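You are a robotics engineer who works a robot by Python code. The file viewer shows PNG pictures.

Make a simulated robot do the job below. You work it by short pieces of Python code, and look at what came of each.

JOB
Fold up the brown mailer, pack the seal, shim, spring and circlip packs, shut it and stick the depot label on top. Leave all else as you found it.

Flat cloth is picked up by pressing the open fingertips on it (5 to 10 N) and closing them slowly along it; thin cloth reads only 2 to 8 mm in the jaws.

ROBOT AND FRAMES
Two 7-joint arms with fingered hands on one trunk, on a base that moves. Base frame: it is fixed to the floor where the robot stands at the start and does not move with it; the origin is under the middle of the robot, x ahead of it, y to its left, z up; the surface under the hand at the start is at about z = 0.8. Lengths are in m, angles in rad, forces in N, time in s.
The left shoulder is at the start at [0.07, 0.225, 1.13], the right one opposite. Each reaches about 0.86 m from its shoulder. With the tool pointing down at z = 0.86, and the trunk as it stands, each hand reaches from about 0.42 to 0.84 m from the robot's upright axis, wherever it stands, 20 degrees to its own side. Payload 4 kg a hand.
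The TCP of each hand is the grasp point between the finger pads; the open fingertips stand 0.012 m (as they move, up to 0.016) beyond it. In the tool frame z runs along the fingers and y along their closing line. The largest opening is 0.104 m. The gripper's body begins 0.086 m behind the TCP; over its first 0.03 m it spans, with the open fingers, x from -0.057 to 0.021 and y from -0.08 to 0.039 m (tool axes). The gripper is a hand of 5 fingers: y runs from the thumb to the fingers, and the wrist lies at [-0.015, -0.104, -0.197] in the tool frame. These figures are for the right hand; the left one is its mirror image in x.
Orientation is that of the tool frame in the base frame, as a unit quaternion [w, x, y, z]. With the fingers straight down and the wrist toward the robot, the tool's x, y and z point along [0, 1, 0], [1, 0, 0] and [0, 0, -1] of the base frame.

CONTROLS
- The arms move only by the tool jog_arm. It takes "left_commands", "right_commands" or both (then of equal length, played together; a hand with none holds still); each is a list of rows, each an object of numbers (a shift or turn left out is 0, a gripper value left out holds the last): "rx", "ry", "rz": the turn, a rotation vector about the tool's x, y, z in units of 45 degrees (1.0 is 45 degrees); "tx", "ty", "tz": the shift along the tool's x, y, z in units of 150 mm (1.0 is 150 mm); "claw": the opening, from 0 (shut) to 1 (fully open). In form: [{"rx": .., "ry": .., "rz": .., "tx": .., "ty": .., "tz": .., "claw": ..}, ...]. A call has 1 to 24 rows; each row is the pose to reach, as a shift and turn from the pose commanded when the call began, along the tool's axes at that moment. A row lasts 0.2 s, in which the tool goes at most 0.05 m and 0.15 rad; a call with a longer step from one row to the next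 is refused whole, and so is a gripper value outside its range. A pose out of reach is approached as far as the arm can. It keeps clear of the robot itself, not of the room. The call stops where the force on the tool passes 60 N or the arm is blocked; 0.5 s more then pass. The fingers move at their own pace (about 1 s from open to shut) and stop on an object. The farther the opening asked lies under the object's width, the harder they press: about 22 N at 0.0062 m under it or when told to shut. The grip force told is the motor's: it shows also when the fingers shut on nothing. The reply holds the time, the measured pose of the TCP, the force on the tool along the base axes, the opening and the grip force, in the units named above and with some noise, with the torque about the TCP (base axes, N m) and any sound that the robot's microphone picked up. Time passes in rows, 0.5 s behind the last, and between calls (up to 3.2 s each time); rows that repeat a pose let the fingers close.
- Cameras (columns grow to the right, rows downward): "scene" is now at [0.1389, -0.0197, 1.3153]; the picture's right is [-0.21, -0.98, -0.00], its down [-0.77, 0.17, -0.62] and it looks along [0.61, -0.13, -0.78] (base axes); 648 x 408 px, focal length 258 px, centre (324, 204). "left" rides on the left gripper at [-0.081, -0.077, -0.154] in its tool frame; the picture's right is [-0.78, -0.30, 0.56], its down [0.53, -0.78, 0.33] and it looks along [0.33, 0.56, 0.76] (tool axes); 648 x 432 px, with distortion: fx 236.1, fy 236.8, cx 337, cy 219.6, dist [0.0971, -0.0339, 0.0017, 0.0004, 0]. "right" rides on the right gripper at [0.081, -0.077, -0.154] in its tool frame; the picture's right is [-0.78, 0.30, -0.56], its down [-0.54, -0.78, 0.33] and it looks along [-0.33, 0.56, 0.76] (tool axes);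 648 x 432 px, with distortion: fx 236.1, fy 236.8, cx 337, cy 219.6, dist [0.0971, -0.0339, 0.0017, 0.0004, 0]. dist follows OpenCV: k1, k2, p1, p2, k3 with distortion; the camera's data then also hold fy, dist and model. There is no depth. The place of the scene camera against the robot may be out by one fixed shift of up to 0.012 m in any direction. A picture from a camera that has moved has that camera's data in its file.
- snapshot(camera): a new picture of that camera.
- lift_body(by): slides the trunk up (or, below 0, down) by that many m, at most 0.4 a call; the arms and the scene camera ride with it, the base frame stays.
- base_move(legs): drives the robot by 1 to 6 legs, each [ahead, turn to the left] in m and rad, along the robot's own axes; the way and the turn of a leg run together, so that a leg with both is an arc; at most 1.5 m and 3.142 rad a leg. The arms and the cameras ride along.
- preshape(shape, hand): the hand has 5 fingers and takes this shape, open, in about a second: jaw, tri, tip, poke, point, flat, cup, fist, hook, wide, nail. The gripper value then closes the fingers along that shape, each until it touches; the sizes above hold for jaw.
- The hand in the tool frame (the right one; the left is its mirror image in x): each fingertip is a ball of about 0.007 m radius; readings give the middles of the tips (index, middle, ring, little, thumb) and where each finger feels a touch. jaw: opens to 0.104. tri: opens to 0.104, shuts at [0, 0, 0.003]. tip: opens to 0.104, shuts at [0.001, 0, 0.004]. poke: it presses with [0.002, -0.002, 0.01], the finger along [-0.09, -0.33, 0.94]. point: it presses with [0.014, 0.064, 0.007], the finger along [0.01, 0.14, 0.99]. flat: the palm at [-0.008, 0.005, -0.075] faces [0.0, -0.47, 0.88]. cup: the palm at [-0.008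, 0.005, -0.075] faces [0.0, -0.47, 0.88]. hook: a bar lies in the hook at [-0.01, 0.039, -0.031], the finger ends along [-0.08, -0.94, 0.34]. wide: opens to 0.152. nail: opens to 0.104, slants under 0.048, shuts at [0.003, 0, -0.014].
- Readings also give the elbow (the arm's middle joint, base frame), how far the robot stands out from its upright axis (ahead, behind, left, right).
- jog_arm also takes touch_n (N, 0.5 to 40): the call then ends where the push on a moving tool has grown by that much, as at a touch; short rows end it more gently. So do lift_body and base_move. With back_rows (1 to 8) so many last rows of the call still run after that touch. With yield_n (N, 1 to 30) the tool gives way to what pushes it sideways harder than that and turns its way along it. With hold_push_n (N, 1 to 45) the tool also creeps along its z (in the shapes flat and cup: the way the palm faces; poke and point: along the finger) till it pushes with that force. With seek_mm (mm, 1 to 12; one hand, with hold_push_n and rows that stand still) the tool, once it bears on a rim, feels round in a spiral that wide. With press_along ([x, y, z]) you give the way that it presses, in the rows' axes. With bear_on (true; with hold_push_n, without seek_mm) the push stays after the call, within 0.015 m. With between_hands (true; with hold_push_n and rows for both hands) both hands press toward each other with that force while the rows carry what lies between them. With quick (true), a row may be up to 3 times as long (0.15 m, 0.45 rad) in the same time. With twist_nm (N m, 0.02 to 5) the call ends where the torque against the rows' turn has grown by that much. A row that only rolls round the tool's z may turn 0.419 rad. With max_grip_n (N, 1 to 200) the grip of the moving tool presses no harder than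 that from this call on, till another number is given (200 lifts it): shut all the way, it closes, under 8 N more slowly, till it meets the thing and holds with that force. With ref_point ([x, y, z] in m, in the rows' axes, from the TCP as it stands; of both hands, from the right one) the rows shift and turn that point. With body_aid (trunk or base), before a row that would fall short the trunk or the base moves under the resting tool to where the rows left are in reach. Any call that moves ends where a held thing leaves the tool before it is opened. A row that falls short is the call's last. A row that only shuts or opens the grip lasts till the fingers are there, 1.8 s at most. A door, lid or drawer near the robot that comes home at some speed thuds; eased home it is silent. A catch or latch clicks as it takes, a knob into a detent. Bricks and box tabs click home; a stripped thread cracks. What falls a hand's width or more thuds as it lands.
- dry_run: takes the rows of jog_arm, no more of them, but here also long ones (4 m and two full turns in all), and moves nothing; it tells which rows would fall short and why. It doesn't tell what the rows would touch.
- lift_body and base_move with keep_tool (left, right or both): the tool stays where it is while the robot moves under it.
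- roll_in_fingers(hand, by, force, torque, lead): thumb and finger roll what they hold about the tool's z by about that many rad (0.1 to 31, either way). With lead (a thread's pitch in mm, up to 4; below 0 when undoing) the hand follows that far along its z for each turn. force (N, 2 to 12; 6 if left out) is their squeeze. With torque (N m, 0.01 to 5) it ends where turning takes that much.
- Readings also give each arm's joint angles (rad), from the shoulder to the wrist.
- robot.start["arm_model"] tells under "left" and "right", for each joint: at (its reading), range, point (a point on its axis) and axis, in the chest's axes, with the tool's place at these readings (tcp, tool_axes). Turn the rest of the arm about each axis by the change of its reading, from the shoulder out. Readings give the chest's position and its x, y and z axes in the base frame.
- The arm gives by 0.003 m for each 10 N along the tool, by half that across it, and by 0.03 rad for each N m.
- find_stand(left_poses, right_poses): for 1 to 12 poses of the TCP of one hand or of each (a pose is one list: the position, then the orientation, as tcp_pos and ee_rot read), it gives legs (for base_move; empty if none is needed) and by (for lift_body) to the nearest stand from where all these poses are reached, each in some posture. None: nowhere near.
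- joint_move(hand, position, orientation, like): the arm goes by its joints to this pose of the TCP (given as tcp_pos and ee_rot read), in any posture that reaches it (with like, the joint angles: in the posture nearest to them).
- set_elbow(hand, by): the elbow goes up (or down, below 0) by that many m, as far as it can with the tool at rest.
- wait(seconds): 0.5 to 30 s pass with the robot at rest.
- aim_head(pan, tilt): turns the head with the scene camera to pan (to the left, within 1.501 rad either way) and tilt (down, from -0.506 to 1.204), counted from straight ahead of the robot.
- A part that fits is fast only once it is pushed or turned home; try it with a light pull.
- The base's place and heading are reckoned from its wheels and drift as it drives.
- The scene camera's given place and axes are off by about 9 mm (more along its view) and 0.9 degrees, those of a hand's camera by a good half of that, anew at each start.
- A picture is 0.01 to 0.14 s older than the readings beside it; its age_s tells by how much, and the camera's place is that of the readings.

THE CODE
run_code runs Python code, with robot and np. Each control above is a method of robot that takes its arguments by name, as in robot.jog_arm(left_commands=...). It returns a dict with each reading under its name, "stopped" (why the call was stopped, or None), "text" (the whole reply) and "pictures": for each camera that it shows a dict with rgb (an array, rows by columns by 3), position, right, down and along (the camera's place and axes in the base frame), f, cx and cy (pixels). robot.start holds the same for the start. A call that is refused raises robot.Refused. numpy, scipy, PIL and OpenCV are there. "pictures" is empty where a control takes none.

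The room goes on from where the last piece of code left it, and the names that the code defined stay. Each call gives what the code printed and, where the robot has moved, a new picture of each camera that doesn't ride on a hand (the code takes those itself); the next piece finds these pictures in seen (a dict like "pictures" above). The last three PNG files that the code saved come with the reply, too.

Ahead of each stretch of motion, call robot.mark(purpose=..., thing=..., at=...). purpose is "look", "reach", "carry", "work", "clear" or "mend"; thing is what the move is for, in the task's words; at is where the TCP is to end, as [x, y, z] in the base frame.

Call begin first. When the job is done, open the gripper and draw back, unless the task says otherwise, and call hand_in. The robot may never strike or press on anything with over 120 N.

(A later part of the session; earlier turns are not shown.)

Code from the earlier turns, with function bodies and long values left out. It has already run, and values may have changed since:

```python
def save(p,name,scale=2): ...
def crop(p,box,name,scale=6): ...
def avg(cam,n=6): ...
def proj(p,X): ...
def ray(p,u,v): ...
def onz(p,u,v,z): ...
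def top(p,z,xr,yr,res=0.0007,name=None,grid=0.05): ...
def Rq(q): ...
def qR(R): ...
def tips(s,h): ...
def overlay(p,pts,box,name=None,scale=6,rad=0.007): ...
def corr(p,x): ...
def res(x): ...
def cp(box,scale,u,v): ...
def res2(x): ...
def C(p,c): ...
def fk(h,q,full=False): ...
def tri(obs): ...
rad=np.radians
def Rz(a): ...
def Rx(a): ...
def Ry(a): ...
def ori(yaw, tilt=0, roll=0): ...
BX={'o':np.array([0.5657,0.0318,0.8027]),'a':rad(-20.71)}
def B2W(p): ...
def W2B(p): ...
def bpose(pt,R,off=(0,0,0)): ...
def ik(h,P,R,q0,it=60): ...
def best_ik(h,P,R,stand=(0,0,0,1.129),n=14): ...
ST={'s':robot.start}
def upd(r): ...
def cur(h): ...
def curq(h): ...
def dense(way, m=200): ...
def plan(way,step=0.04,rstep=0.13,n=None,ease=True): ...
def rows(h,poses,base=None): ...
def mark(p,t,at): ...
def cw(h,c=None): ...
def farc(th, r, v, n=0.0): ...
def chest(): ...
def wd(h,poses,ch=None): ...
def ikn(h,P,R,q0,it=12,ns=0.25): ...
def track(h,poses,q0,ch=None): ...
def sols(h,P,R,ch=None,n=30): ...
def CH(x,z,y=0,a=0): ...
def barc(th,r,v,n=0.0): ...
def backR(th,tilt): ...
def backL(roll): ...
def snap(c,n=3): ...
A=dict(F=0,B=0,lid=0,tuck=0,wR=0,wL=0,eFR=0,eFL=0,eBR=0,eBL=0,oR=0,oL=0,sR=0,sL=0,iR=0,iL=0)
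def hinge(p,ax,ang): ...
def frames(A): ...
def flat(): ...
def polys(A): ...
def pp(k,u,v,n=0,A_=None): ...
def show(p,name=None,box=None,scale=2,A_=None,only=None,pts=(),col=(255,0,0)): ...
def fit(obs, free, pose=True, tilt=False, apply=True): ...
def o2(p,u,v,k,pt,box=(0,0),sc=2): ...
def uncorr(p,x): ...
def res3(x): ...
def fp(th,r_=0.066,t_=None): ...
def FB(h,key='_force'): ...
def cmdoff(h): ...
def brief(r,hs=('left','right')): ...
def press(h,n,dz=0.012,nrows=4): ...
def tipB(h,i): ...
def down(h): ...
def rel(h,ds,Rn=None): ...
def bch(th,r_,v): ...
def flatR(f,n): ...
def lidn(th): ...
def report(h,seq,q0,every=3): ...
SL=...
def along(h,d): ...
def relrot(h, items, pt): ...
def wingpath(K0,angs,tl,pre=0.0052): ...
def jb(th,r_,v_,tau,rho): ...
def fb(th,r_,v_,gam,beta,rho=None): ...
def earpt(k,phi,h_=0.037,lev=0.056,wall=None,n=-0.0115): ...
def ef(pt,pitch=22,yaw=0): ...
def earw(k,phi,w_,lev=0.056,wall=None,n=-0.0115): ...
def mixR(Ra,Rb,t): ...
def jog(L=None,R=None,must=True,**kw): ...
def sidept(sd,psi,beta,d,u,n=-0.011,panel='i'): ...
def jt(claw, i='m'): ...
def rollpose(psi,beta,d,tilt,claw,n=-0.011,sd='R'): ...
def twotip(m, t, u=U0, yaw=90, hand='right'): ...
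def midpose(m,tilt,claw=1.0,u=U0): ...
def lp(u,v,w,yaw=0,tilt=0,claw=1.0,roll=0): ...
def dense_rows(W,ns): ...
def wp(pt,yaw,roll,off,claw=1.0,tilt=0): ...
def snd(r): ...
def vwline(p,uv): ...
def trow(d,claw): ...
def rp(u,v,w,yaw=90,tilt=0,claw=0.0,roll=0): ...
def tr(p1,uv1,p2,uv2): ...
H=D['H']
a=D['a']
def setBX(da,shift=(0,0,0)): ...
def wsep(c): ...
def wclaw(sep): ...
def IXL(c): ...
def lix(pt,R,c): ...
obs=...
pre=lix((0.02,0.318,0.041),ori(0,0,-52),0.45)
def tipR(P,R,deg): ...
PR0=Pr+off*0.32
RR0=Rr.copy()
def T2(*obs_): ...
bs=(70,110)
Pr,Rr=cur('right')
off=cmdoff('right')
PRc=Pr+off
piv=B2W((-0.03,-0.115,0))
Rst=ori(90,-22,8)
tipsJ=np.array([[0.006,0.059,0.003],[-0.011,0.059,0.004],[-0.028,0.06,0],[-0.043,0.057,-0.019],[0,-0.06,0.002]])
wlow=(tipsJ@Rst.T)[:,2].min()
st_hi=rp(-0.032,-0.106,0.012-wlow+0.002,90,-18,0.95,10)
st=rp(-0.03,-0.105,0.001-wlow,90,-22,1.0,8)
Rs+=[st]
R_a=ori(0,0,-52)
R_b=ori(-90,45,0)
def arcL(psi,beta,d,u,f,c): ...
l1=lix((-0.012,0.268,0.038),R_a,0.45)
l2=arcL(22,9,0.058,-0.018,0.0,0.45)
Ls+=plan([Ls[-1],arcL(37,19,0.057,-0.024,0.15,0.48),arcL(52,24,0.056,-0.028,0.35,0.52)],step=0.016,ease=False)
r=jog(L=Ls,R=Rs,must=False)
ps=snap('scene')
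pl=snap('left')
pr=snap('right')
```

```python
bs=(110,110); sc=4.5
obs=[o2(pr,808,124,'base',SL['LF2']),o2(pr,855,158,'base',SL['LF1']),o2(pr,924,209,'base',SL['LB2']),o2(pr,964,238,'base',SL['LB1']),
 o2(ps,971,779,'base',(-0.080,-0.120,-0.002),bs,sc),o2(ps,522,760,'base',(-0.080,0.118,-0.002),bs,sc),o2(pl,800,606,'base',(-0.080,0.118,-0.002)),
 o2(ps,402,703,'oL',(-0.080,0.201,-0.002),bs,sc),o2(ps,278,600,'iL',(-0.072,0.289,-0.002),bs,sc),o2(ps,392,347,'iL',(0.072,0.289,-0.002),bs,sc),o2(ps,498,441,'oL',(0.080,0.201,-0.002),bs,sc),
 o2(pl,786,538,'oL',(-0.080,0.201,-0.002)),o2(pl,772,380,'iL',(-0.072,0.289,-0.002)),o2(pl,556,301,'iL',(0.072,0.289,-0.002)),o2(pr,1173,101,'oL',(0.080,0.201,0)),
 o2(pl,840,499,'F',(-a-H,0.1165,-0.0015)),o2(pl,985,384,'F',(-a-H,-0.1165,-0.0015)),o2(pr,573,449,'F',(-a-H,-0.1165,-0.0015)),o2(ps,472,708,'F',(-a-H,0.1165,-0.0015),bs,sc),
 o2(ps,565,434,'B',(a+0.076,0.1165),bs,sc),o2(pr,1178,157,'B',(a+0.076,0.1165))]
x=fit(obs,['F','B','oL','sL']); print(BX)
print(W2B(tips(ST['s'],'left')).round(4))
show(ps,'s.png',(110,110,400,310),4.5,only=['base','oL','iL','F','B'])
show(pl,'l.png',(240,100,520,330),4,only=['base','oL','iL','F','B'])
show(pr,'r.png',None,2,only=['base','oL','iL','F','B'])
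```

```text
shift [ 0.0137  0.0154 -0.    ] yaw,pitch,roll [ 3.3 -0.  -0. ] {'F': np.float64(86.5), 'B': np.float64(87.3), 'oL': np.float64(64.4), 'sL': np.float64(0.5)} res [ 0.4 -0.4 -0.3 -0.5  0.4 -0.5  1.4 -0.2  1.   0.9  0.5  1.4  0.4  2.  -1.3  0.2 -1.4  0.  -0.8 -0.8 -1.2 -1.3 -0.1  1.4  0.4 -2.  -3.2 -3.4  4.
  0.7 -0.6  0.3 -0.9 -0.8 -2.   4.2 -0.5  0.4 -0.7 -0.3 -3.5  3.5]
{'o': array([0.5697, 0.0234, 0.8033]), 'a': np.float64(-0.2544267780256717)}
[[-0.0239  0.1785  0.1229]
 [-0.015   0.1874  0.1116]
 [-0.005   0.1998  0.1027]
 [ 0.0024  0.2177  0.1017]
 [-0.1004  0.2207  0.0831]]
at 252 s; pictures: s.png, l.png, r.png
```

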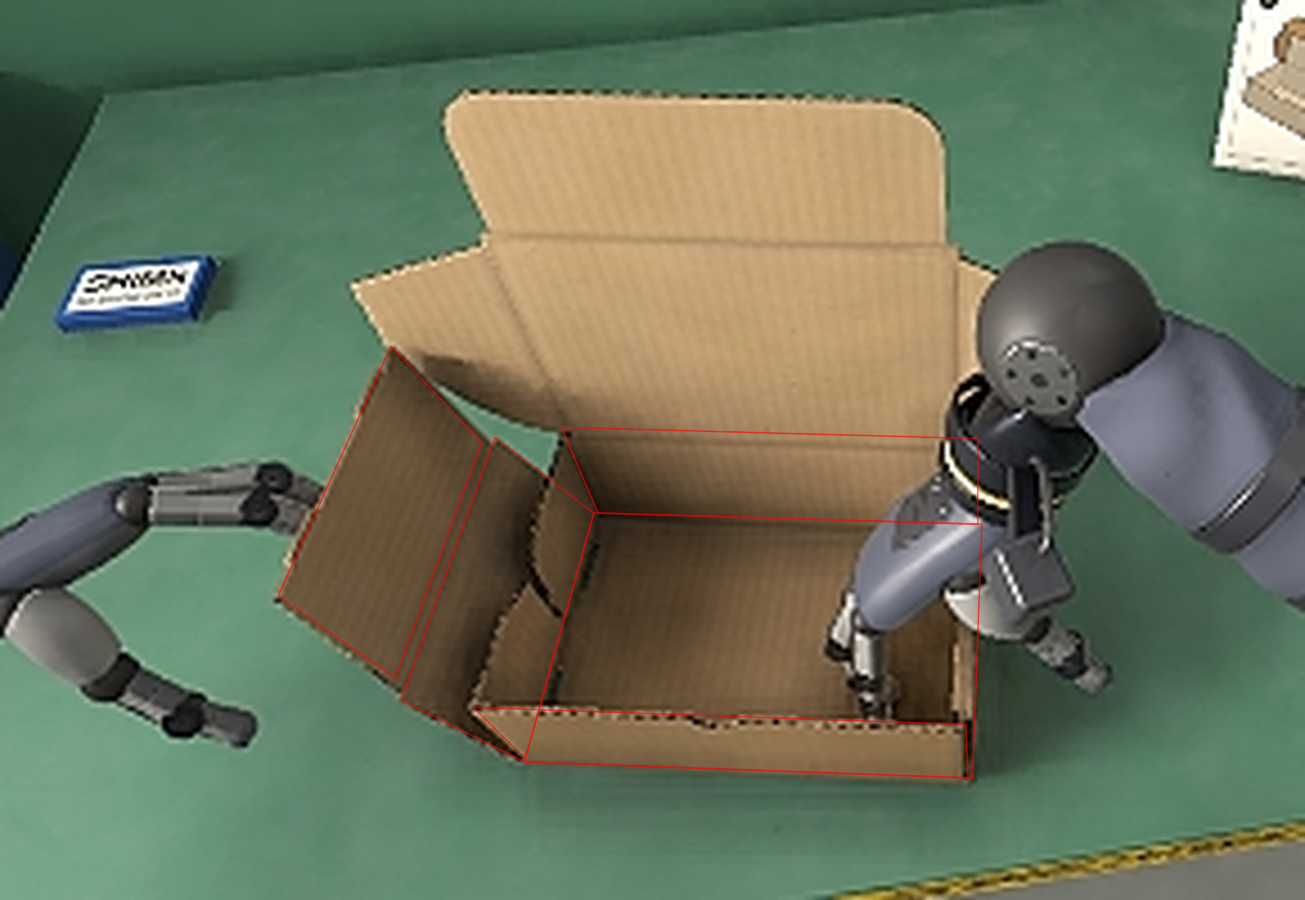

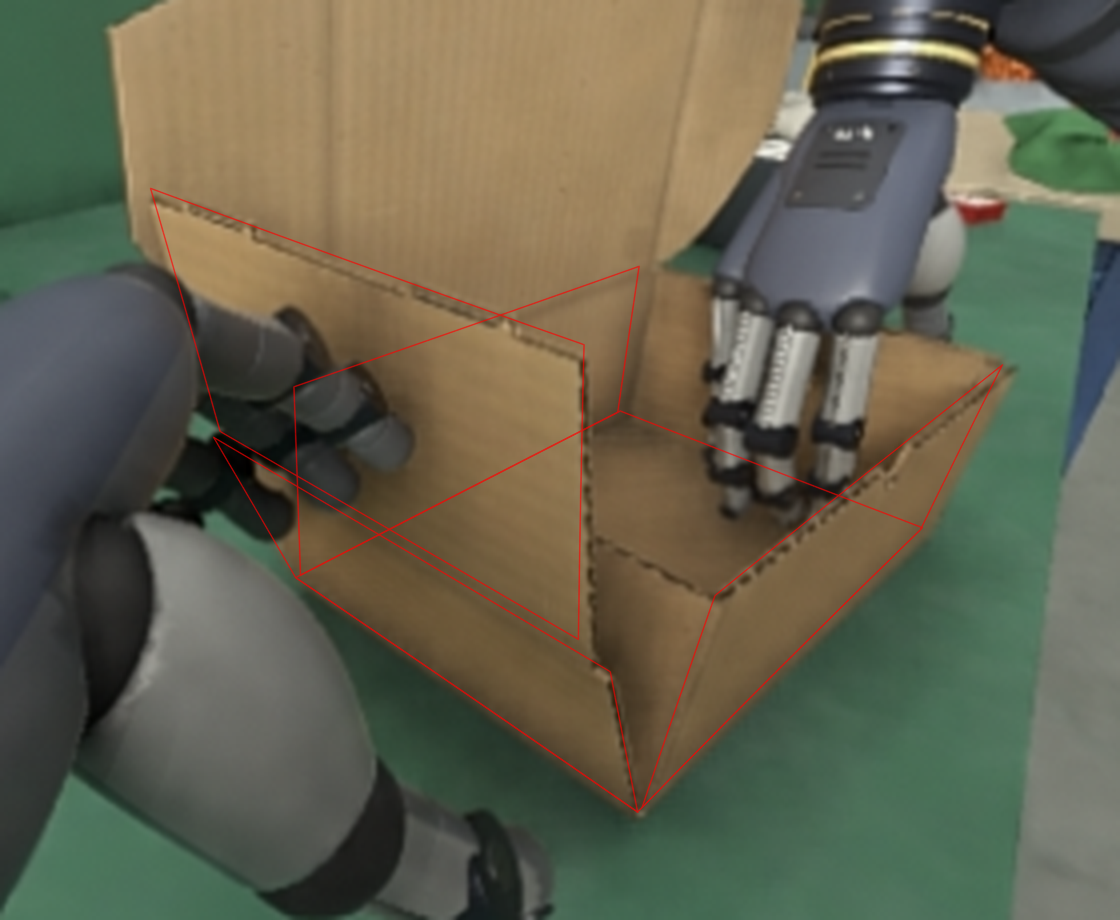

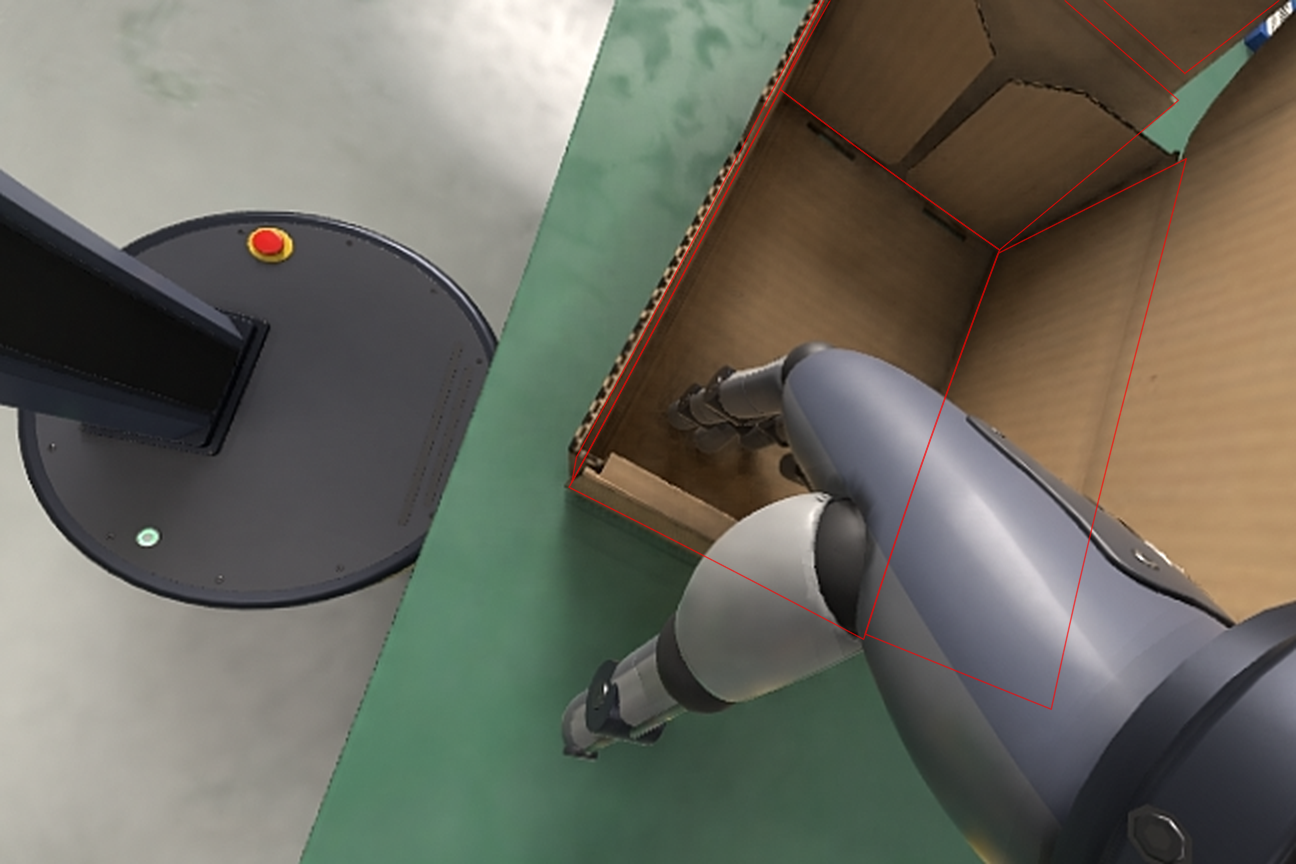

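```python
def ltwo(m,t,u=-0.03,roll=0):
    m=np.array(m);t=np.array(t); d=m-t; sep=np.hypot(*d); tilt=np.degrees(np.arctan2(d[1],-d[0])); c=wclaw(sep)
    P,R=bpose((u,m[0],m[1]),ori(-90,tilt,roll),(0.011,wsep(c)/2,0.004)); return (P,R,c)
def mL(psi,beta,d): return sidept('L',psi,beta,d,0)[1:]
k=[cw('left',0.52),arcL(78,16,0.053,-0.028,0.58,0.55),arcL(90,24,0.053,-0.032,0.82,0.58),arcL(91,46,0.054,-0.036,1.0,0.58),ltwo(mL(91,70,0.053),(0.143,0.055),-0.022),ltwo(mL(91,92,0.051),(0.135,0.048),-0.024,-3)]
for p in k: print(W2B(p[0]),round(p[2],2),W2B(p[0]+p[1]@IXL(p[2])))
s=plan(k,step=0.018,rstep=0.13); s+=[s[-1]]
T=report('left',s,ST['s']['left_joint angles'],4)
print(jog(L=s,dry=True)['text'][:60])
mark('work','mailer left side wall: up, and fold the inner wall over',s[-1][0])
r=jog(L=s,must=False); snd(r)
print(W2B(tips(ST['s'],'left')).round(4),FB('right'))
A.update(oL=91,sL=46,iL=46)
ps=snap('scene');pl=snap('left');pr=snap('right')
show(ps,'s.png',(150,130,370,310),6,only=['base','oL','iL'])
show(pl,'l.png',None,2,only=[])
show(pr,'r.png',None,2,only=[])
```

```text
[-0.0596  0.2042  0.1031] 0.52 [-0.0246  0.1794  0.122 ]
[-0.0529  0.1746  0.1137] 0.55 [-0.028   0.143   0.1418]
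[-0.0403  0.143   0.1093] 0.58 [-0.032   0.105   0.1427]
[-0.03    0.1204  0.1012] 0.58 [-0.036   0.0817  0.1343]
[-0.033   0.1069  0.0888] 0.56 [-0.039   0.0659  0.1163]
[-0.0361  0.0996  0.076 ] 0.5 [-0.041   0.0599  0.097 ]
0 [ 0.14  0.81 -0.17  1.56  2.09 -1.27 -0.76] err 0.000 m 0.74 [0.24 0.46 1.  ] 0.48
4 [ 0.28  0.68 -0.25  1.47  2.12 -1.46 -1.18] err 0.000 m 0.55 [0.28 0.43 0.98] 0.5
8 [ 0.47  0.61 -0.47  1.38  2.09 -1.57 -1.54] err 0.000 m 0.43 [0.33 0.41 0.98] 0.52
11 [ 0.51  0.66 -0.62  1.46  2.02 -1.46 -1.46] err 0.000 m 0.55 [0.34 0.42 1.  ] 0.5
12 rows: every row is in reach
every row is in reach
left fingertips at the last pose, as n
t 255.2 stopped: 
  left W [0.5586 0.1259 0.8807] B [-0.0365  0.0965  0.0774] FB [0.2 1.6 2. ] w 0.0718 q [ 0.44  0.55 -0.42  1.47  1.87 -1.58 -1.4 ] elb [0.33 0.39 0.97]
  * left_touch [[-0.0046, 0.0392, 0.0099], [0.0161, 0.0457, 0.0118], None, None, [0.0007, -0.0347, 0.0071]]
  * right_touch [None, [-0.0152, 0.061, 0.011], None, None, None]
SOUND: []
[[-0.0418  0.0593  0.0972]
 [-0.0239  0.0579  0.0972]
 [-0.0071  0.0628  0.0983]
 [ 0.0071  0.0677  0.1082]
 [-0.0364  0.1286  0.0529]] [-0.652  -5.4392 17.5   ]
at 255 s; pictures: scene, s.png, l.png, r.png
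```

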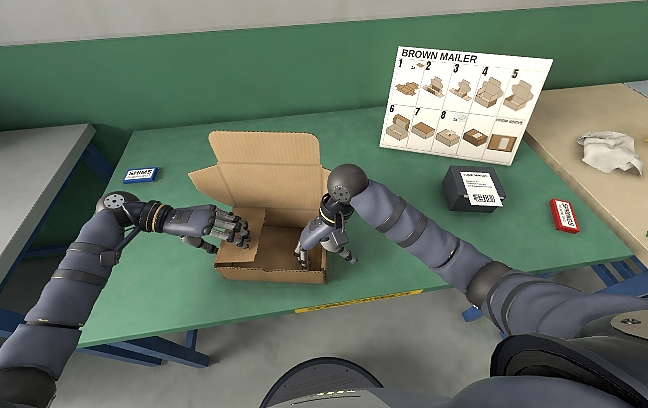

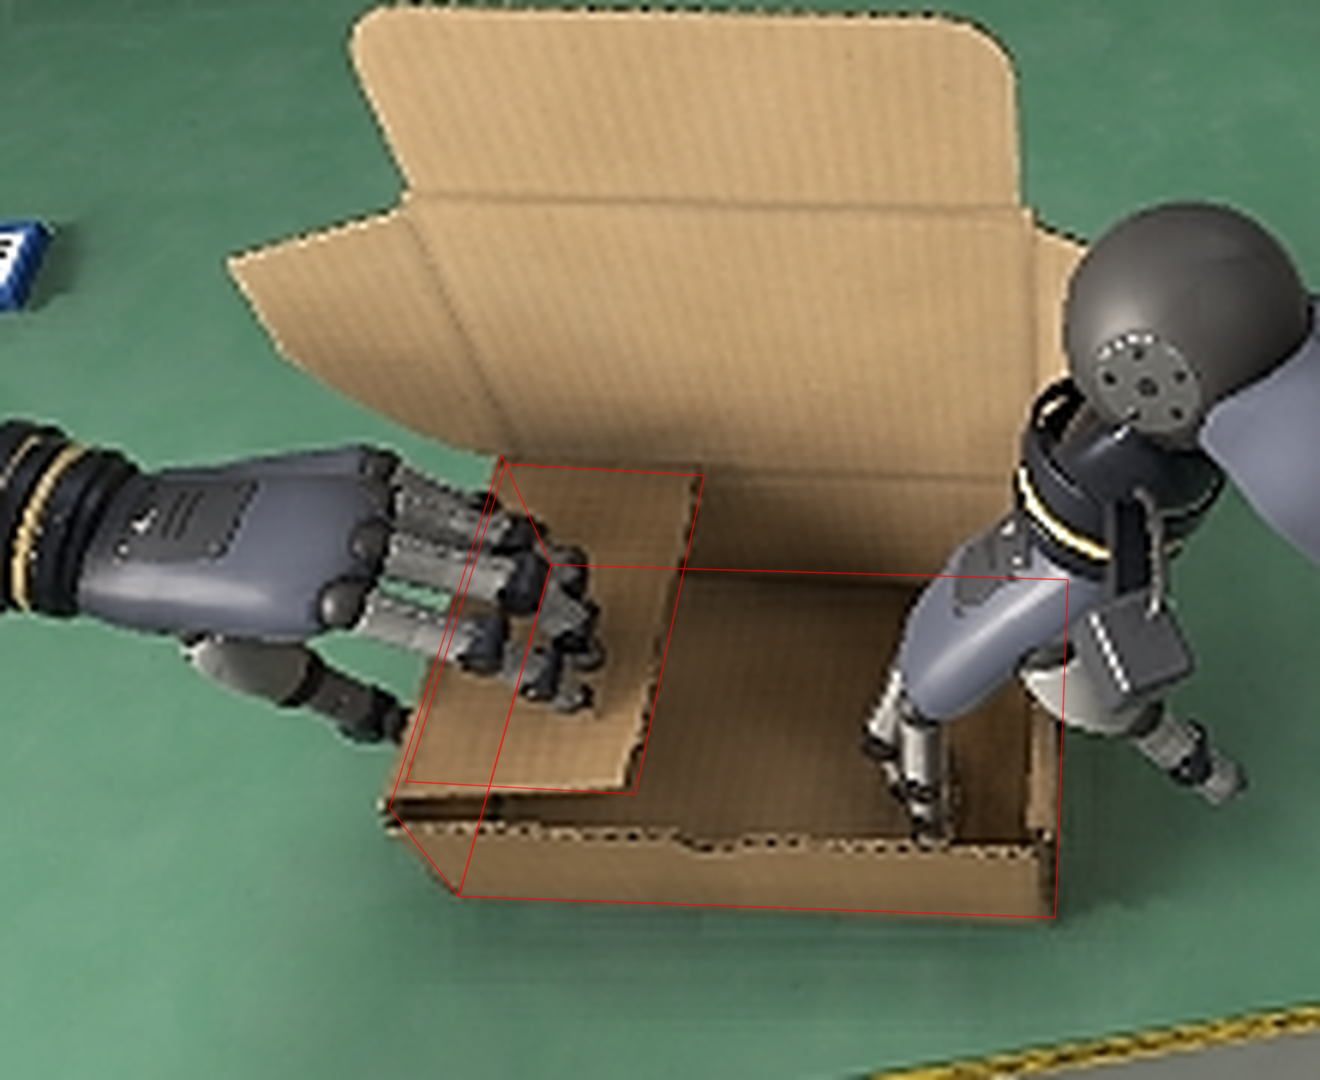

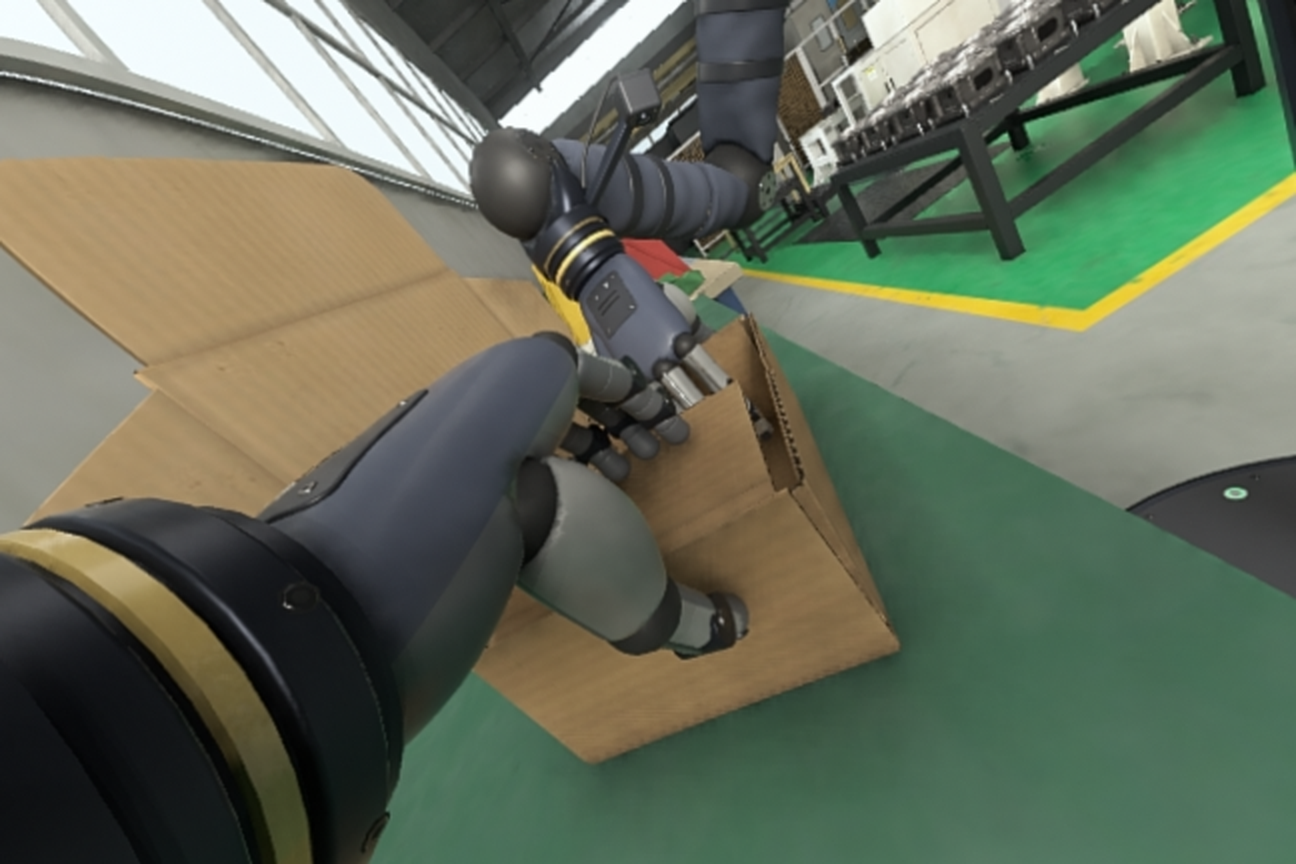

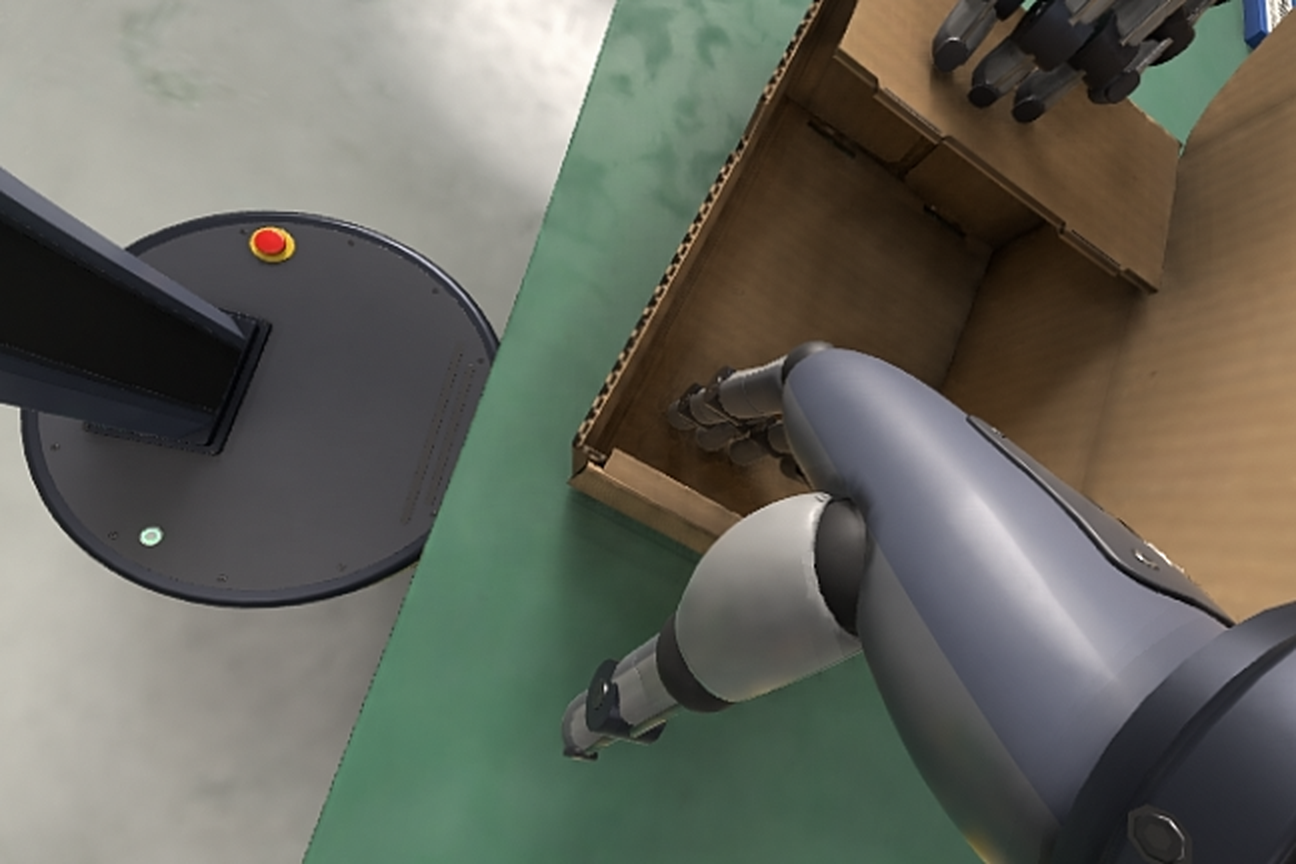

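```python
k=[cw('left',0.5),ltwo(mL(90,112,0.050),(0.132,0.046),-0.029,-9),ltwo(mL(90,132,0.050),(0.131,0.042),-0.035,-15),ltwo(mL(90,152,0.050),(0.130,0.040),-0.040,-20)]
for p in k: print(W2B(p[0]),round(p[2],2),W2B(p[0]+p[1]@IXL(p[2])))
s=dense_rows(k,[3,3,3]); s+=[s[-1]]
print(jog(L=s,dry=True)['text'][:60])
mark('work','mailer left inner wall: roll it down',s[-1][0])
r=jog(L=s,must=False,touch_n=10); snd(r)
print(W2B(tips(ST['s'],'left')).round(4),FB('right'))
A.update(oL=90,sL=76,iL=76)
ps=snap('scene');pl=snap('left');pr=snap('right')
show(ps,'s.png',(150,130,370,310),6,only=['base','oL','iL'])
show(pl,'l.png',(240,130,520,400),4,only=[])
show(pr,'r.png',(340,0,648,200),4,only=[])
```

```text
[-0.0365  0.0965  0.0774] 0.5 [-0.0415  0.0567  0.0986]
[-0.0418  0.0985  0.0677] 0.42 [-0.0458  0.0617  0.081 ]
[-0.047   0.1002  0.0582] 0.35 [-0.0514  0.0671  0.065 ]
[-0.05    0.1044  0.0505] 0.25 [-0.056   0.078   0.0515]
10 rows: every row is in reach
every row is in reach
left fingertips at the last pose, as n
t 257.7 stopped: 
  left W [0.5458 0.138  0.8538] B [-0.052   0.1049  0.0505] FB [ 0.4 -0.4  1.6] w 0.0461 q [ 0.64  0.53 -0.68  1.46  1.6  -1.72 -1.05] elb [0.38 0.38 0.99]
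  * left_touch [None, [0.0149, 0.032, 0.0115], None, None, [-0.0002, -0.0195, 0.0023]]
  * right_touch [None, [-0.0159, 0.0662, 0.0098], None, None, None]
SOUND: []
[[-0.0573  0.075   0.0521]
 [-0.0416  0.0709  0.0463]
 [-0.0247  0.0683  0.0451]
 [-0.0068  0.0749  0.0524]
 [-0.0535  0.1316  0.0443]] [-0.9366 -3.55   16.9   ]
at 258 s; pictures: scene, s.png, l.png, r.png
```

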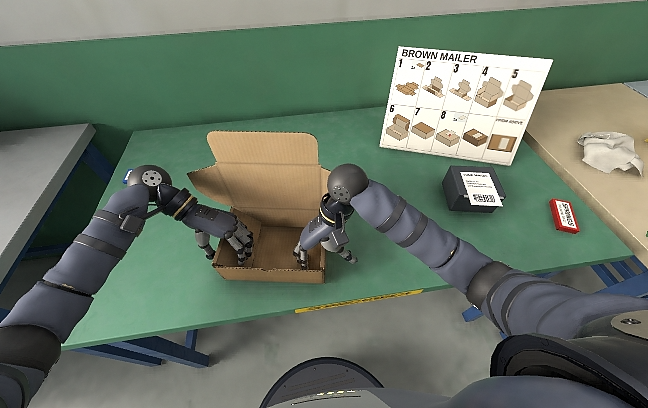

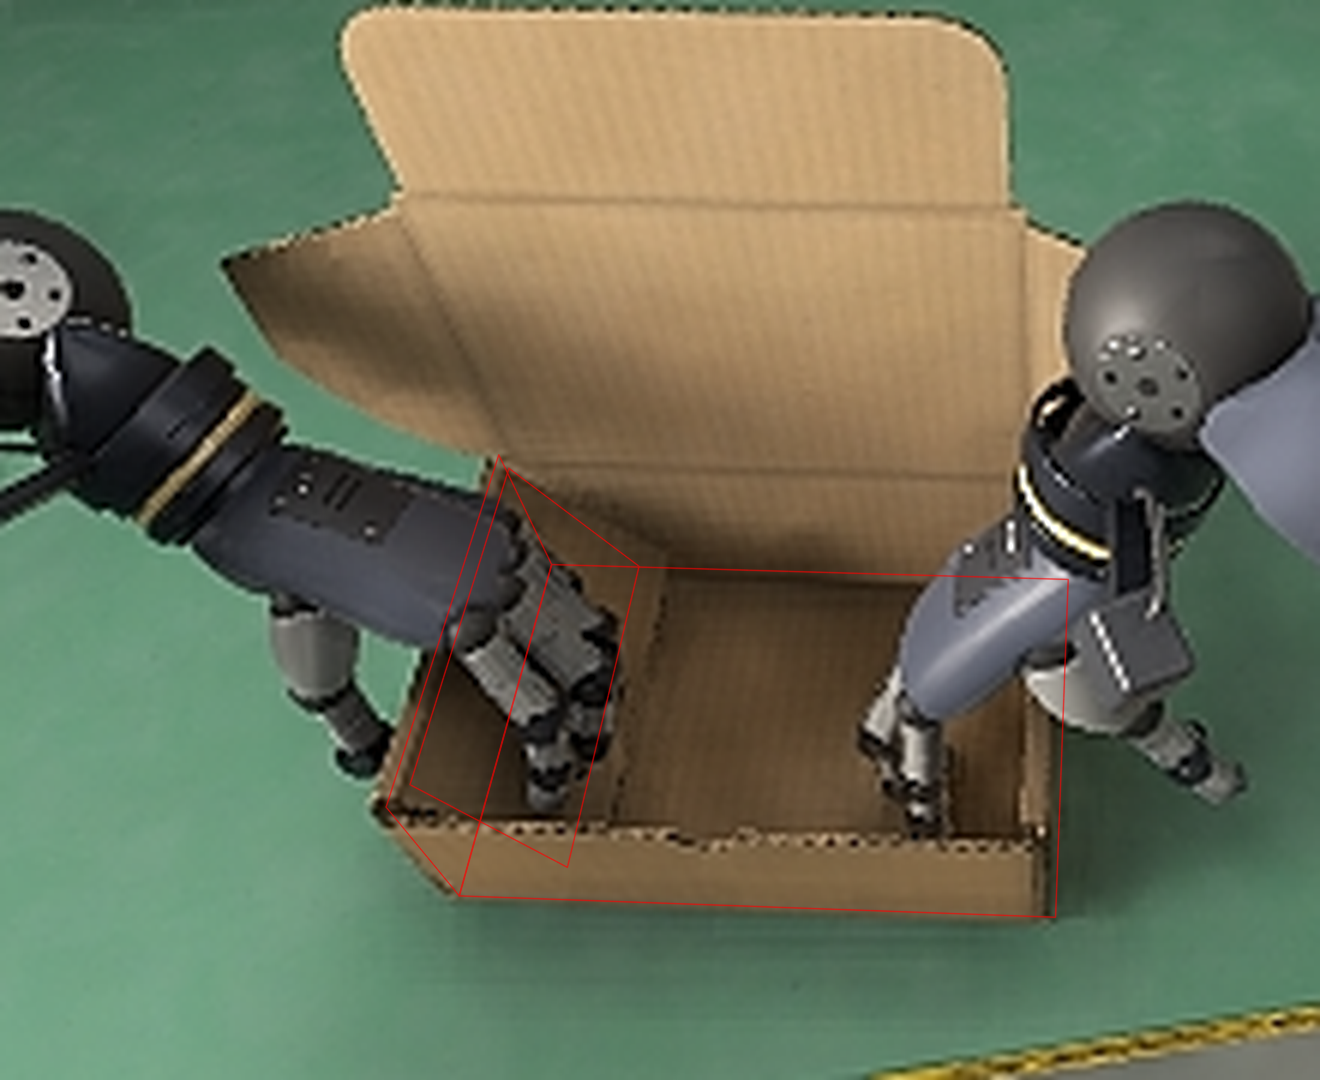

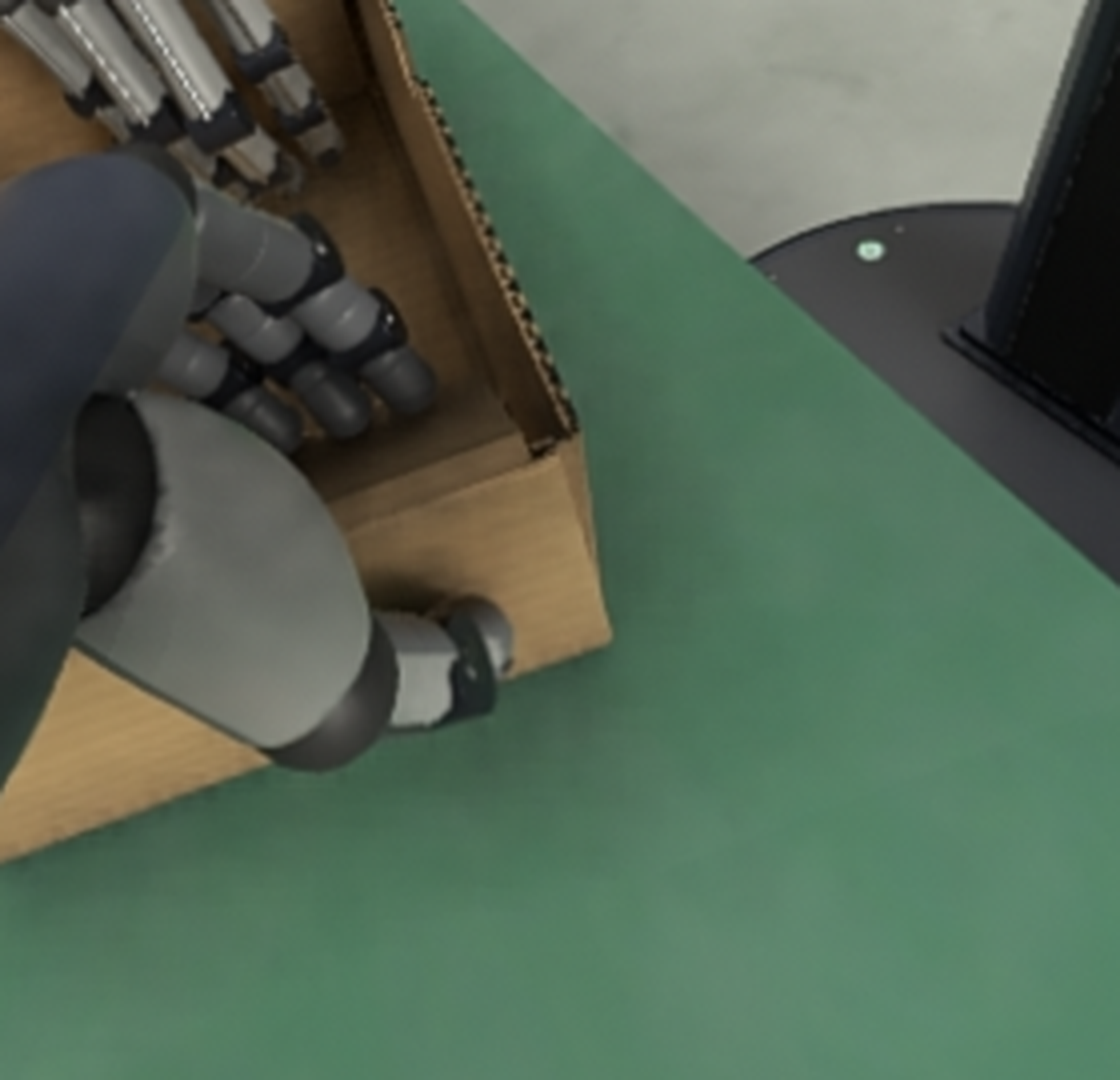

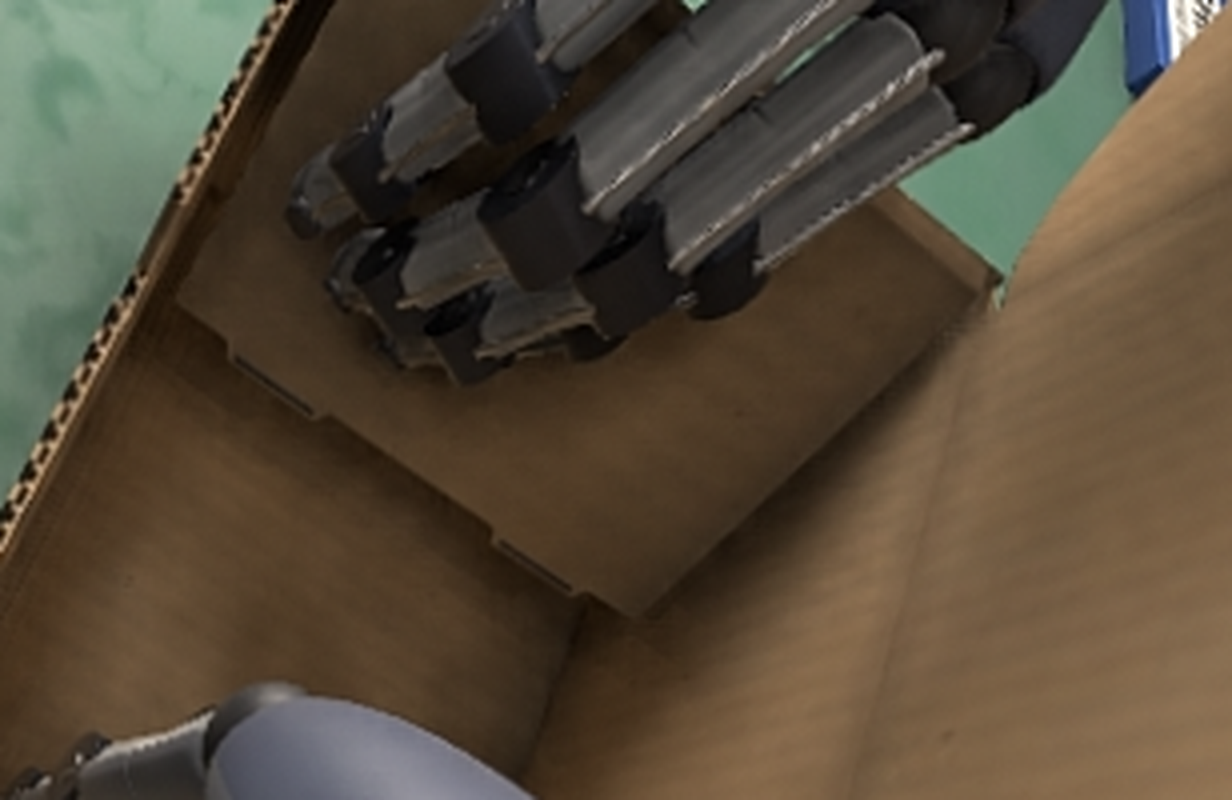

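```python
BX['o']=BX['o']+Rz(BX['a'])@np.array([0.001,0.003,0])
b3=lp(-0.055,0.1115,0.039,-90,0,0.0,-22)
s=dense_rows([cw('left',0.25),b3],[5])+[b3]*2
mark('work','mailer left inner wall: press it out against the ears',b3[0])
r=jog(L=s,must=False,max_grip_n=8); snd(r)
print(W2B(tips(ST['s'],'left')).round(4),FB('right'),ST['s']['left_grasp_force'],ST['s']['left_fingertips'])
A.update(oL=90,sL=55,iL=123)
ps=snap('scene');pl=snap('left');pr=snap('right')
show(ps,'s.png',(150,130,370,310),6,only=['base'])
show(pl,'l.png',(300,150,460,310),7,only=[])
show(pr,'r.png',(340,0,648,200),4,only=[])
```

```text
t 259.6 stopped: 
  left W [0.5464 0.1475 0.8424] B [-0.0548  0.1113  0.0391] FB [1.1 2.6 2.9] w 0.0291 q [ 0.67  0.52 -0.74  1.43  1.53 -1.76 -1.03] elb [0.39 0.38 1.  ]
  * left_mean force [1.36, 0.83, 3.11]
  * left_touch [[-0.0055, 0.0132, 0.0037], [0.0115, 0.0145, 0.0046], None, None, [-0.0006, -0.0095, 0.0012]]
  * right_mean force [-0.15, -1.92, 16.74]
  * right_touch [None, [-0.0151, 0.064, 0.011], None, None, None]
SOUND: []
[[-0.0612  0.0929  0.0386]
 [-0.0459  0.0898  0.0317]
 [-0.029   0.0815  0.0291]
 [-0.011   0.0863  0.0353]
 [-0.0568  0.1273  0.0386]] [-0.7955 -0.5169 14.4   ] 8.1 [[-0.0058, 0.0184, 0.0029], [0.0109, 0.0215, 0.0035], [0.0276, 0.0299, -0.0004], [0.0419, 0.0251, -0.013], [-0.0016, -0.016, 0.0012]]
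at 260 s; pictures: scene, s.png, l.png, r.png
```

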